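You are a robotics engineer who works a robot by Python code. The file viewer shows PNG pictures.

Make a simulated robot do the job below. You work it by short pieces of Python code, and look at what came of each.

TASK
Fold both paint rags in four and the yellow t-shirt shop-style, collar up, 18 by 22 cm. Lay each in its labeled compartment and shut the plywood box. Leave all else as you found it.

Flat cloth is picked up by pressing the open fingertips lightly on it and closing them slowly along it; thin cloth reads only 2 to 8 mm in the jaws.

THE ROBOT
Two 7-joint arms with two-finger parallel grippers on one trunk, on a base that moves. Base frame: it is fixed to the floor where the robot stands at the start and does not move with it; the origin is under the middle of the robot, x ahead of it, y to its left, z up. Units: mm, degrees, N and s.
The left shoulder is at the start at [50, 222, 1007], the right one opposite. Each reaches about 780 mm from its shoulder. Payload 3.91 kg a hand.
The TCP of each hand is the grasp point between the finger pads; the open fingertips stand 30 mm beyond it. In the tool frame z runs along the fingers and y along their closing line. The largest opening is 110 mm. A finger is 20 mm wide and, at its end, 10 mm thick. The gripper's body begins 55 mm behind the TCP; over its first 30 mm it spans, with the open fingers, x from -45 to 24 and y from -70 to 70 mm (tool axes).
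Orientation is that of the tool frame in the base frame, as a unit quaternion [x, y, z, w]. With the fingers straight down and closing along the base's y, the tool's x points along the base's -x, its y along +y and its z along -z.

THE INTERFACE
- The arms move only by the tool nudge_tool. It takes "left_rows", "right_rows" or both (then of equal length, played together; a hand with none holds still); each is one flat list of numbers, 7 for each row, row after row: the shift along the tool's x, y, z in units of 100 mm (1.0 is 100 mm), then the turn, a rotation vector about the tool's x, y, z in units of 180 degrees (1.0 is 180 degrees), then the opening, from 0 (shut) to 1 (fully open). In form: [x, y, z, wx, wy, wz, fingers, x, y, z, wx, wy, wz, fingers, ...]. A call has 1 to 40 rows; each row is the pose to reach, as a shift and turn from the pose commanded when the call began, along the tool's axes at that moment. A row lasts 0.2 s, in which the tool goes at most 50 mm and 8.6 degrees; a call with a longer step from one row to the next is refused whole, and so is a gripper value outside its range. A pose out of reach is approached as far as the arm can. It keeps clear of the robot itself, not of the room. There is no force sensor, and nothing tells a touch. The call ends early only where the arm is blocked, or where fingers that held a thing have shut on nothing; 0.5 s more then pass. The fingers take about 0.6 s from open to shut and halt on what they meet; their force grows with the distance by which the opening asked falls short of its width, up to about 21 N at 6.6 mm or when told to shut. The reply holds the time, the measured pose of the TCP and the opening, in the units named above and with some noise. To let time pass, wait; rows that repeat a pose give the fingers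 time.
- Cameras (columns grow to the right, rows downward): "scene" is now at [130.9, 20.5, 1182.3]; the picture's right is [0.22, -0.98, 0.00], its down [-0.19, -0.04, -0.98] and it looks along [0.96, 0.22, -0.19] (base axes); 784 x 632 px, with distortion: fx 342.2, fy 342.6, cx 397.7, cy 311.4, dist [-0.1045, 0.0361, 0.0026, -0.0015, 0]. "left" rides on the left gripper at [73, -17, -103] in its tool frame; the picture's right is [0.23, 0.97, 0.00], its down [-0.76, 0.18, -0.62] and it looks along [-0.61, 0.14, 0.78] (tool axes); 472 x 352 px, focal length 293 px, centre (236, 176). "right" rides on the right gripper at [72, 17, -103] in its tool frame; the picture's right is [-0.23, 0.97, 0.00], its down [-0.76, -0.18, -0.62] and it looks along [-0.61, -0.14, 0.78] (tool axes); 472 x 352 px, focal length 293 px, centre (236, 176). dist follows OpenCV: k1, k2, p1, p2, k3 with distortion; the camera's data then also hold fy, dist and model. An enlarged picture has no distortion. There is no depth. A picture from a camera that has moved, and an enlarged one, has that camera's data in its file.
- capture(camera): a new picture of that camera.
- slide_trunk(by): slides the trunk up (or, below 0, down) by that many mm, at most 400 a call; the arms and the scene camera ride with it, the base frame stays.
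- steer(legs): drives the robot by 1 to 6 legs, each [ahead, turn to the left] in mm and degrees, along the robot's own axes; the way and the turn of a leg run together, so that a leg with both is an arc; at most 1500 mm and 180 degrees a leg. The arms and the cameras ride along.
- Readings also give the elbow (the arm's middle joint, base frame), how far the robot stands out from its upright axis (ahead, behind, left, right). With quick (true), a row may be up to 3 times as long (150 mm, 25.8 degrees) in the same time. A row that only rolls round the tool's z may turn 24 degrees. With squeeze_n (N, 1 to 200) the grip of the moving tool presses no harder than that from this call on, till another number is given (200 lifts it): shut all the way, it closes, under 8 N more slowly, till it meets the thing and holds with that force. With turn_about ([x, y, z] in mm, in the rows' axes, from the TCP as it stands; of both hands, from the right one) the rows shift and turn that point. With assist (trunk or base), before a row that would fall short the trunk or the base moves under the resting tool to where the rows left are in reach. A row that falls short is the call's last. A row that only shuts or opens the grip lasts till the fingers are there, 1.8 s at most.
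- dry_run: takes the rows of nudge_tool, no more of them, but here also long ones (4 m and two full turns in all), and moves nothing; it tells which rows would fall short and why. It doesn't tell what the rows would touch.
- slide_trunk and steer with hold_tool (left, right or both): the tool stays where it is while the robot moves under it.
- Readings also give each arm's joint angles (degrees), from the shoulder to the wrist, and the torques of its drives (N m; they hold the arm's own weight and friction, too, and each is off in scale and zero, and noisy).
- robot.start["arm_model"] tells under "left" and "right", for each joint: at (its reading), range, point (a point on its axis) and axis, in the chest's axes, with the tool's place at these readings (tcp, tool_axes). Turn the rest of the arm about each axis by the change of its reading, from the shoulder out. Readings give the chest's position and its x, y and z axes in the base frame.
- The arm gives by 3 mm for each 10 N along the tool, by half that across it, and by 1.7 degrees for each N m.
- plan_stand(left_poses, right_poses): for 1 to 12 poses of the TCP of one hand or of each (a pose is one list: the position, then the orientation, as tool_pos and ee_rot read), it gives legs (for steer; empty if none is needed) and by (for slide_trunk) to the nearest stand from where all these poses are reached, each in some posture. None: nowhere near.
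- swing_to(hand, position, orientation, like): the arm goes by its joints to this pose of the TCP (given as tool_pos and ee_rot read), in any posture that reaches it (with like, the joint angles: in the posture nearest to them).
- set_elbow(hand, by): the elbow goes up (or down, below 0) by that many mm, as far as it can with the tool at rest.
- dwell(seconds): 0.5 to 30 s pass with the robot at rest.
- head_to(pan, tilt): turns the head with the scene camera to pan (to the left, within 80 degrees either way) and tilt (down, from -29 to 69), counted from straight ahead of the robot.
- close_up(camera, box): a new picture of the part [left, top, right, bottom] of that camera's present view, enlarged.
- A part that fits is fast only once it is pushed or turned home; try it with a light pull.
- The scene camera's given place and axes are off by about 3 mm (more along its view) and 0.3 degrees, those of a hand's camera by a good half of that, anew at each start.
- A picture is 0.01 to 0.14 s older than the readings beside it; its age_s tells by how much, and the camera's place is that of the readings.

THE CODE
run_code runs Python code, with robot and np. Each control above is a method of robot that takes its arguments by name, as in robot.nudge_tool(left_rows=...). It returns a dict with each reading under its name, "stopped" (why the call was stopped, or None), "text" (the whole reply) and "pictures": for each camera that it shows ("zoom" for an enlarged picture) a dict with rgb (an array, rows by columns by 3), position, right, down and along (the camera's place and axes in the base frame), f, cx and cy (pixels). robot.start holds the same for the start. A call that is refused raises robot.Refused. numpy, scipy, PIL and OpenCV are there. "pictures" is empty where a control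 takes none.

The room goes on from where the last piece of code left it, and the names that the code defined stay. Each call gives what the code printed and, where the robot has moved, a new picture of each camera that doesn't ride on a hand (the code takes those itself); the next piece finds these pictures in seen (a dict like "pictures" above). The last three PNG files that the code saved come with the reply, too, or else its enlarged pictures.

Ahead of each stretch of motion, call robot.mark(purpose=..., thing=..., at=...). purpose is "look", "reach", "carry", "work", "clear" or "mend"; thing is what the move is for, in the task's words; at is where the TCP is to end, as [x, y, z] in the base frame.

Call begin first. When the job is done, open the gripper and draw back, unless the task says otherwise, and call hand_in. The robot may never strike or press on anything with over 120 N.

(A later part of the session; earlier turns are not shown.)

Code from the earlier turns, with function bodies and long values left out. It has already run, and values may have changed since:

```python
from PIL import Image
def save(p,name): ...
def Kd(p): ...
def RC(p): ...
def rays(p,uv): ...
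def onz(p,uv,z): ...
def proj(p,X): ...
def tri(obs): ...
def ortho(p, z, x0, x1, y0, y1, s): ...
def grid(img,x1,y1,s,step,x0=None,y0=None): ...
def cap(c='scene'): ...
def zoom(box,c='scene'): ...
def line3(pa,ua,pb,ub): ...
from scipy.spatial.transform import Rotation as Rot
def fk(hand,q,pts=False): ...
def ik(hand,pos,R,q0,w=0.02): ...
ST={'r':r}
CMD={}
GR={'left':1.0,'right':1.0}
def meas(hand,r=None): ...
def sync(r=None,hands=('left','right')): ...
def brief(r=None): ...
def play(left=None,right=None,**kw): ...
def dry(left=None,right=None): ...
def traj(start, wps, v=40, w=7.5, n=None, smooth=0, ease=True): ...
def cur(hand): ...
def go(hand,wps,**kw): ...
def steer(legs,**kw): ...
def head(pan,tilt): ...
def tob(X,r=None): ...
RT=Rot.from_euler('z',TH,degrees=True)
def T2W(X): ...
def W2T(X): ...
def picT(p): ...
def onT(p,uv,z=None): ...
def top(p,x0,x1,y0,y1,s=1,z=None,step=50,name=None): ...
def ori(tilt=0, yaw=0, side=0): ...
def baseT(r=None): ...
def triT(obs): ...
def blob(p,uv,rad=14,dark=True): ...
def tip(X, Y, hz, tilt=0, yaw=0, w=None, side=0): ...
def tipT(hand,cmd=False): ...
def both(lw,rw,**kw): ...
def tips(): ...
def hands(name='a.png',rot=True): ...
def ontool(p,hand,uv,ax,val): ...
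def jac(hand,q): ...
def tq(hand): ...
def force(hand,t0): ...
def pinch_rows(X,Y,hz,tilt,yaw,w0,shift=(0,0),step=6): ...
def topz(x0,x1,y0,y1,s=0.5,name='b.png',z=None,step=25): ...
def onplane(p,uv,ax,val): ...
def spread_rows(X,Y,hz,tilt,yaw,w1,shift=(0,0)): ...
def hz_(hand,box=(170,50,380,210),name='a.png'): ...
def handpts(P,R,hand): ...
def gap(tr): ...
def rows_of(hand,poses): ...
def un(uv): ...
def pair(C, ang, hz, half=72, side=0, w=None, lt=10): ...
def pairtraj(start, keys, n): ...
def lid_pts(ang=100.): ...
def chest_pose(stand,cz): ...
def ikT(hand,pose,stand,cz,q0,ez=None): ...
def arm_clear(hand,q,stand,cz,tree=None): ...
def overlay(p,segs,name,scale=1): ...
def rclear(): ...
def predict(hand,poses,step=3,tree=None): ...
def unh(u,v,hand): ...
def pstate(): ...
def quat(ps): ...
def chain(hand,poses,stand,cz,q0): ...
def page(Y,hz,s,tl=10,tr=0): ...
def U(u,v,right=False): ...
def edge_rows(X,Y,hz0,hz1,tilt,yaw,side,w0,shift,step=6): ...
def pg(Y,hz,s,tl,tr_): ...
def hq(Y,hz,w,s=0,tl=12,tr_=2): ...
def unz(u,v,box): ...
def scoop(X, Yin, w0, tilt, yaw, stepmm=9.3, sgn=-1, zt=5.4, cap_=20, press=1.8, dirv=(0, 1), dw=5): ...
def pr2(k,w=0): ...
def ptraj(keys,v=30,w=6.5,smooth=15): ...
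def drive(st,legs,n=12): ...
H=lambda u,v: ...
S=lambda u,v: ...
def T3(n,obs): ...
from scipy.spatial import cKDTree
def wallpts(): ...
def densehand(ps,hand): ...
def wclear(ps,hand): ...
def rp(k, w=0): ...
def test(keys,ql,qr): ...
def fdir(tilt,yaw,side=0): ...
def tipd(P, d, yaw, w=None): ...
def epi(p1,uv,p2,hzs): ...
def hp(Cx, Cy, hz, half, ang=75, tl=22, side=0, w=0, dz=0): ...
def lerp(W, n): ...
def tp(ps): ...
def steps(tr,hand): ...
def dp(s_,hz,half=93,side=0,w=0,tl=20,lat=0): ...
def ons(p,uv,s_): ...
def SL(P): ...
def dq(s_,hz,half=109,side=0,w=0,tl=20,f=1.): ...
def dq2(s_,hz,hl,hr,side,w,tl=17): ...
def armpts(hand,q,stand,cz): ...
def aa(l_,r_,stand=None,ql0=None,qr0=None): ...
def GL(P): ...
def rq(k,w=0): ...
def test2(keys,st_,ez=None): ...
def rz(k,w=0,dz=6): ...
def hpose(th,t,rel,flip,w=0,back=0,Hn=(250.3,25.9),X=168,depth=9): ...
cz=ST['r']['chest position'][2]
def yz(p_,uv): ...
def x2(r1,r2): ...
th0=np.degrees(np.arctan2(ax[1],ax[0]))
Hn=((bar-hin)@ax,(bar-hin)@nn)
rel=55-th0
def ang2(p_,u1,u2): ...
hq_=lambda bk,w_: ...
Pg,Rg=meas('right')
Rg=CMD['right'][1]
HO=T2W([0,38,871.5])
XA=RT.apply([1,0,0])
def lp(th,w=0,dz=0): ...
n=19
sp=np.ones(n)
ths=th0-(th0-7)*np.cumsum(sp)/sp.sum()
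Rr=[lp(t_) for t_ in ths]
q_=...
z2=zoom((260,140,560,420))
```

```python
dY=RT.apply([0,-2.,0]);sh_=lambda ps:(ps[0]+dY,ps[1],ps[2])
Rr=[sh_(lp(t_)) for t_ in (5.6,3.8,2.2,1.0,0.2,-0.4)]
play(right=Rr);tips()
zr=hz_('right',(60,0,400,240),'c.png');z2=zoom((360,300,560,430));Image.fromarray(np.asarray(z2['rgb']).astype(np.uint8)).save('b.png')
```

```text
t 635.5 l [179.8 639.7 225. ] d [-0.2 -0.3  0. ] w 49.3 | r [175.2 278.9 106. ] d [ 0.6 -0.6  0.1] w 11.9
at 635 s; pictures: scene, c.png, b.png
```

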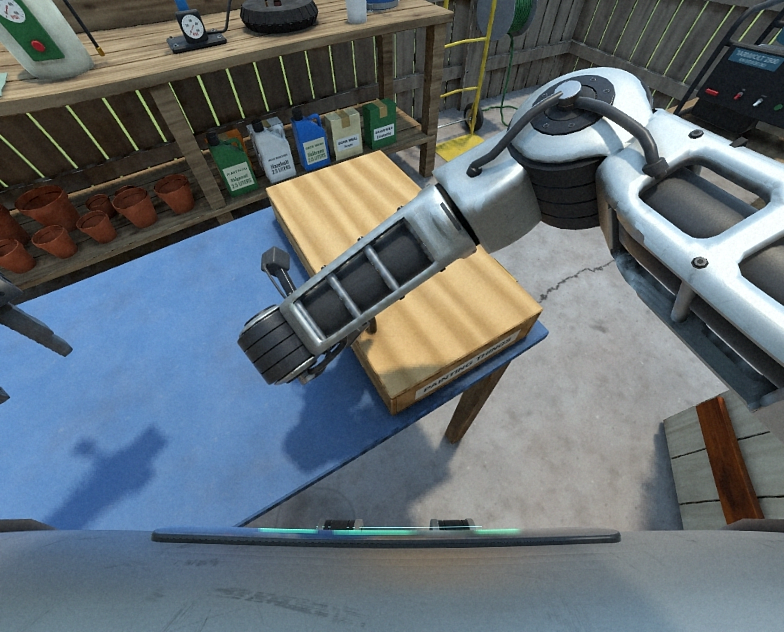

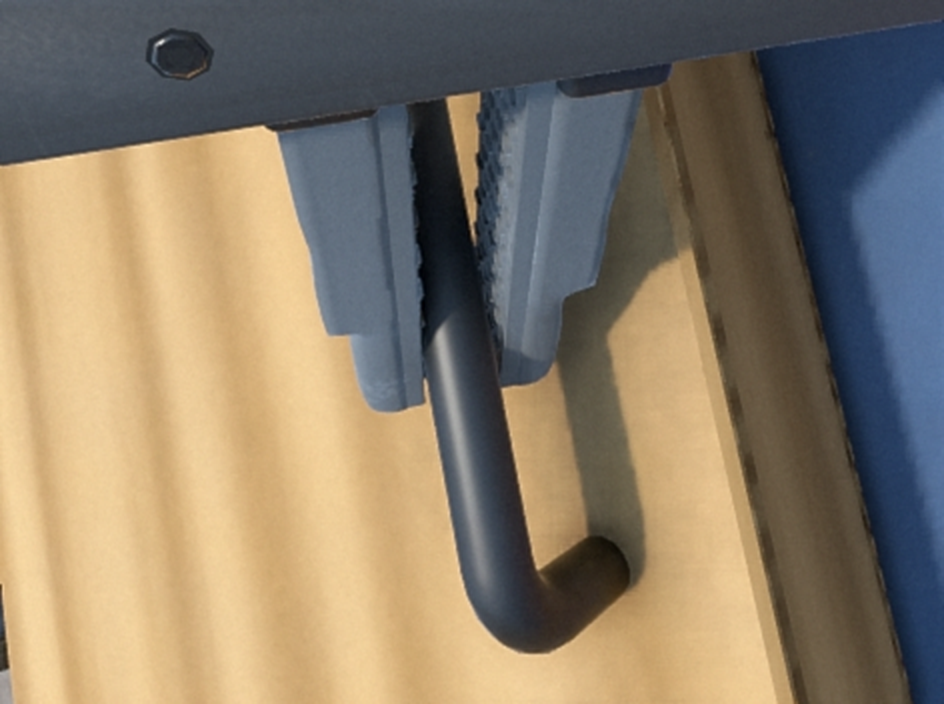

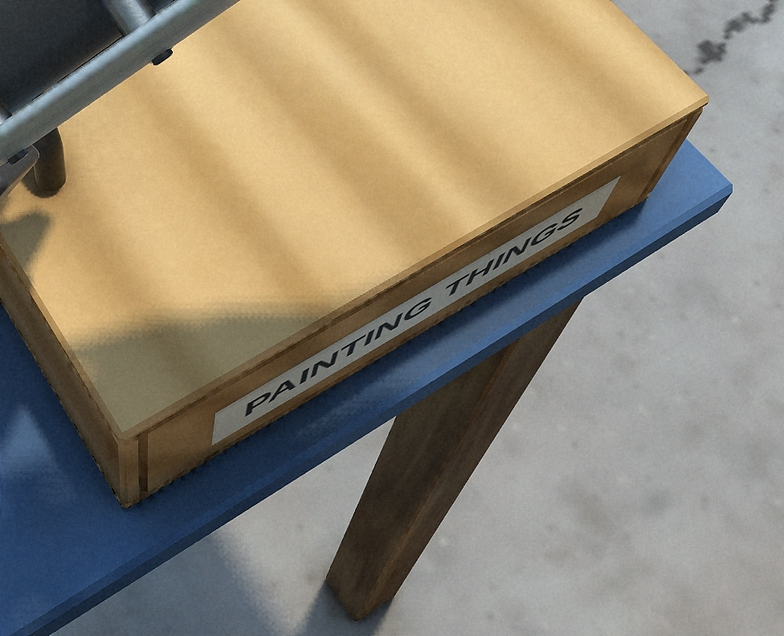

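```python
Rr=[sh_(lp(-0.4,0,dz)) for dz in (-1.5,-3.2)]
play(right=Rr);tips()
zr=hz_('right',(60,0,400,240),'c.png');z2=zoom((360,300,560,430));Image.fromarray(np.asarray(z2['rgb']).astype(np.uint8)).save('b.png')
```

```text
t 636.0 l [179.6 639.8 225.1] d [-0.4 -0.2  0.1] w 49.3 | r [175.2 278.9 105.7] d [ 0.6 -0.5  3. ] w 11.9
at 636 s; pictures: scene, c.png, b.png
```

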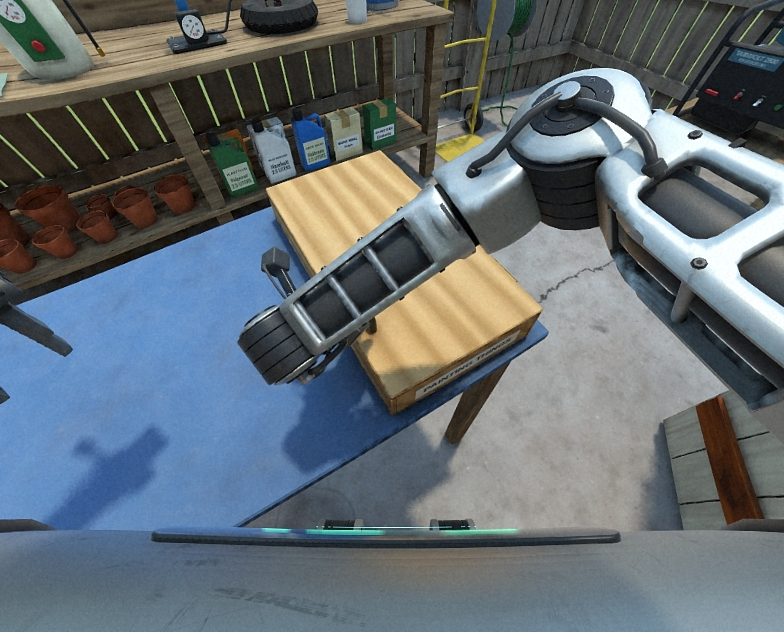

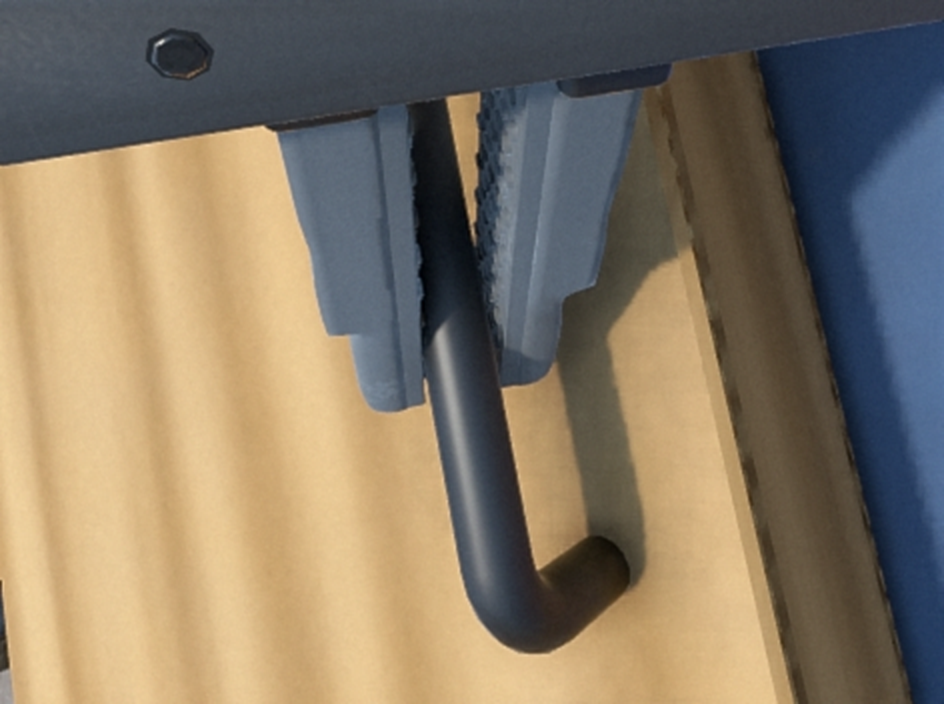

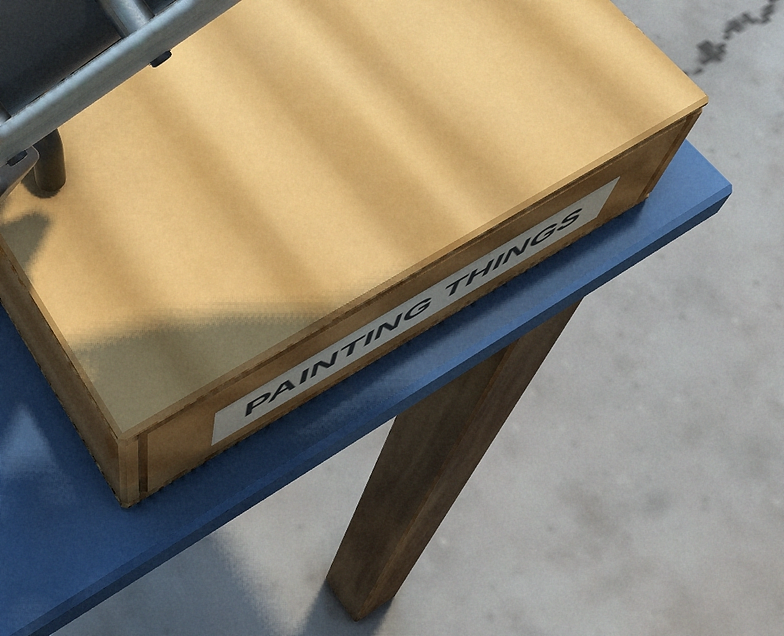

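```python
P1,R1,_=sh_(lp(-0.4));bk=lambda s_,w_,up_=0:(P1+R1.apply([0,0,-s_])+[0,0,up_],R1,w_/110.)
Rr=[bk(0,0),bk(0,20),bk(2,26),bk(10,28),bk(24,30,2)]
Rr+=traj(Rr[-1],[bk(45,44,15),tip(120,270,215,-24,180,70,25),tip(85,215,280,-18,180,90,10)],v=30,smooth=15)
Ll=[cur('left')]*5+[(CMD['left'][0],CMD['left'][1],g) for g in np.linspace(GR['left'],90/110,len(Rr)-5)]
tr=dict(left=Ll,right=Rr);assert 'every row' in dry(**tr);print(steps(Rr,'right'),gap(tr).min(),[tp(x)[2].round() for x in Rr])
robot.mark(purpose='clear',thing='plywood box lid',at=Rr[-1][0].round().tolist())
play(**tr);tips();brief()
z2=zoom((255,140,560,425));Image.fromarray(np.asarray(z2['rgb']).astype(np.uint8)).save('b.png');hands('a.png')
```

```text
(np.float64(27.5), np.float64(6.0)) 140.0 [np.float64(106.0), np.float64(106.0), np.float64(107.0), np.float64(112.0), np.float64(123.0), np.float64(135.0), np.float64(157.0), np.float64(177.0), np.float64(197.0), np.float64(217.0), np.float64(236.0), np.float64(254.0), np.float64(273.0), np.float64(280.0)]
t 639.4 l [179.7 639.9 224.7] d [-0.3 -0.1 -0.3] w 89.8 | r [ 84.6 214.5 280.4] d [-0.4 -0.5  0.4] w 90.8
t 639.4 stopped None base [1102.2, 568.0, -116.2] chest z 1207.2 out [420.0, 290.0, 580.0, 400.0]
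  left [1325.3  193.3 1049.7] err [-0.2  0.2 -0.3] z [0.0, 0.0, -1.0] y [-0.86, -0.51, -0.0] w 89.8 q [108.0, 103.0, -98.0, 140.0, 95.0, -100.0, -86.0] el [1568.0, 340.0, 1189.0]
  right [ 896.6  255.5 1103.5] err [-0.6  0.4  0.4] z [-0.13, -0.32, -0.94] y [-0.98, -0.1, 0.17] w 90.8 q [101.0, 28.0, -85.0, 123.0, -97.0, 94.0, 61.0] el [659.0, 433.0, 1261.0]
at 639 s; pictures: scene, b.png, a.png
```

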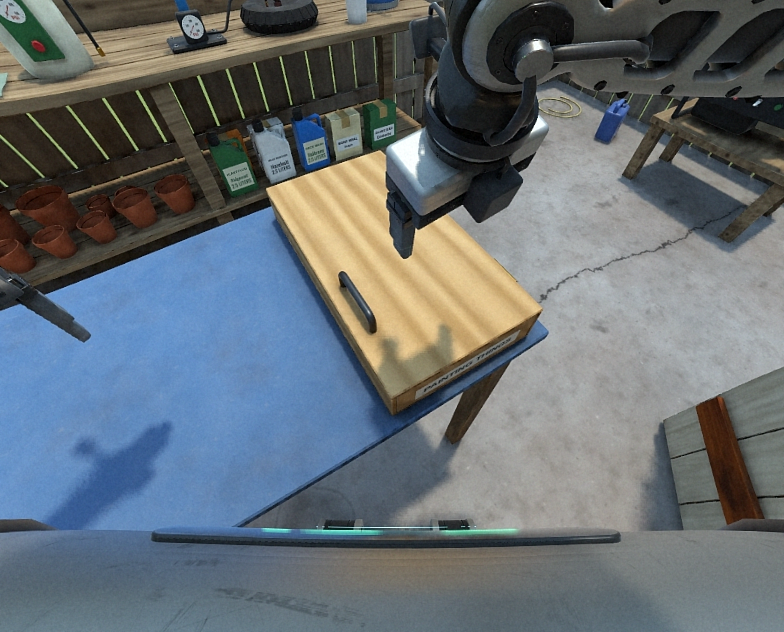

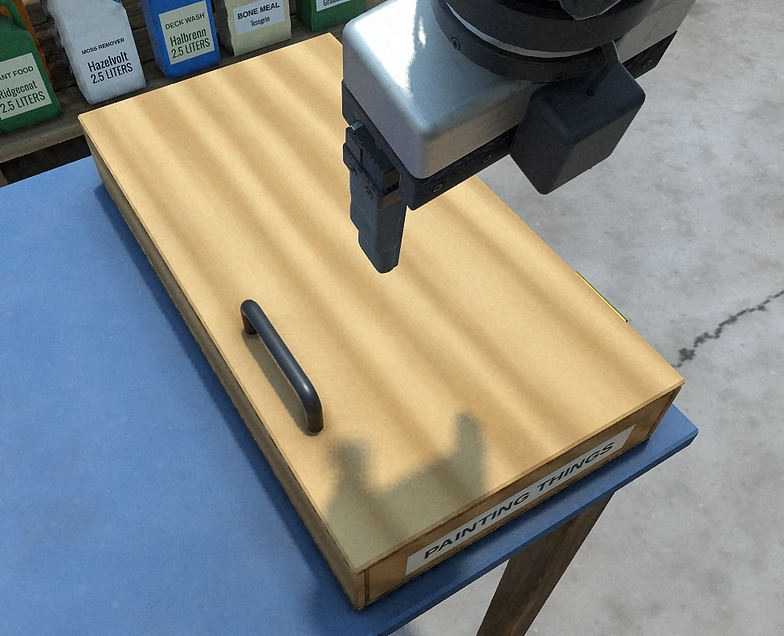

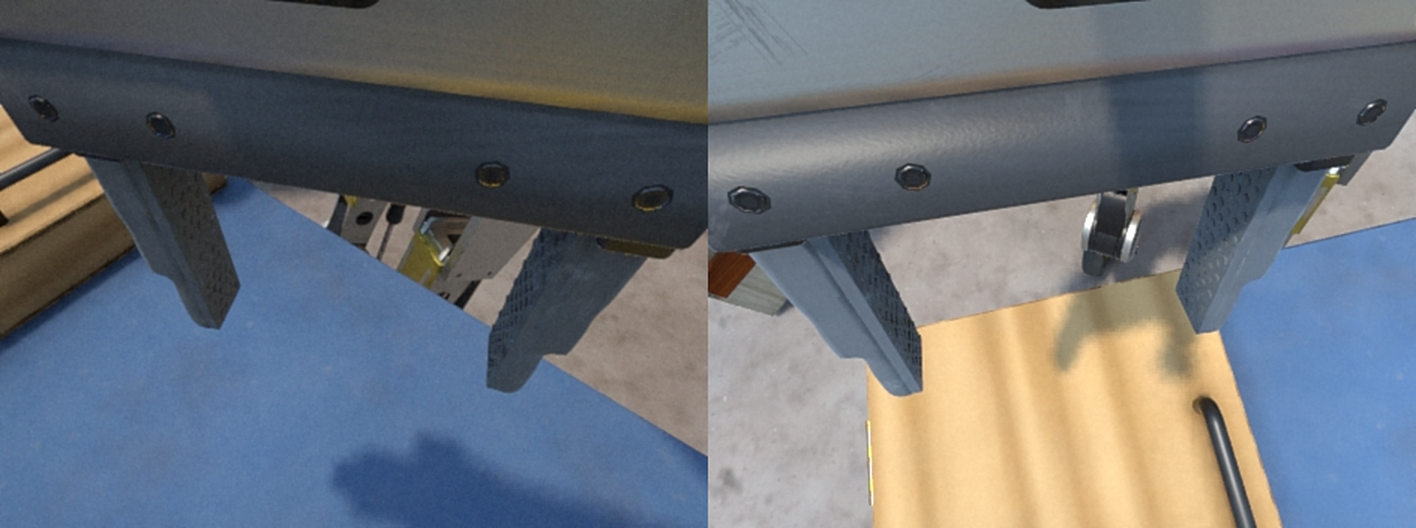

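Request:
hand_in()

```text
Handed in.
```

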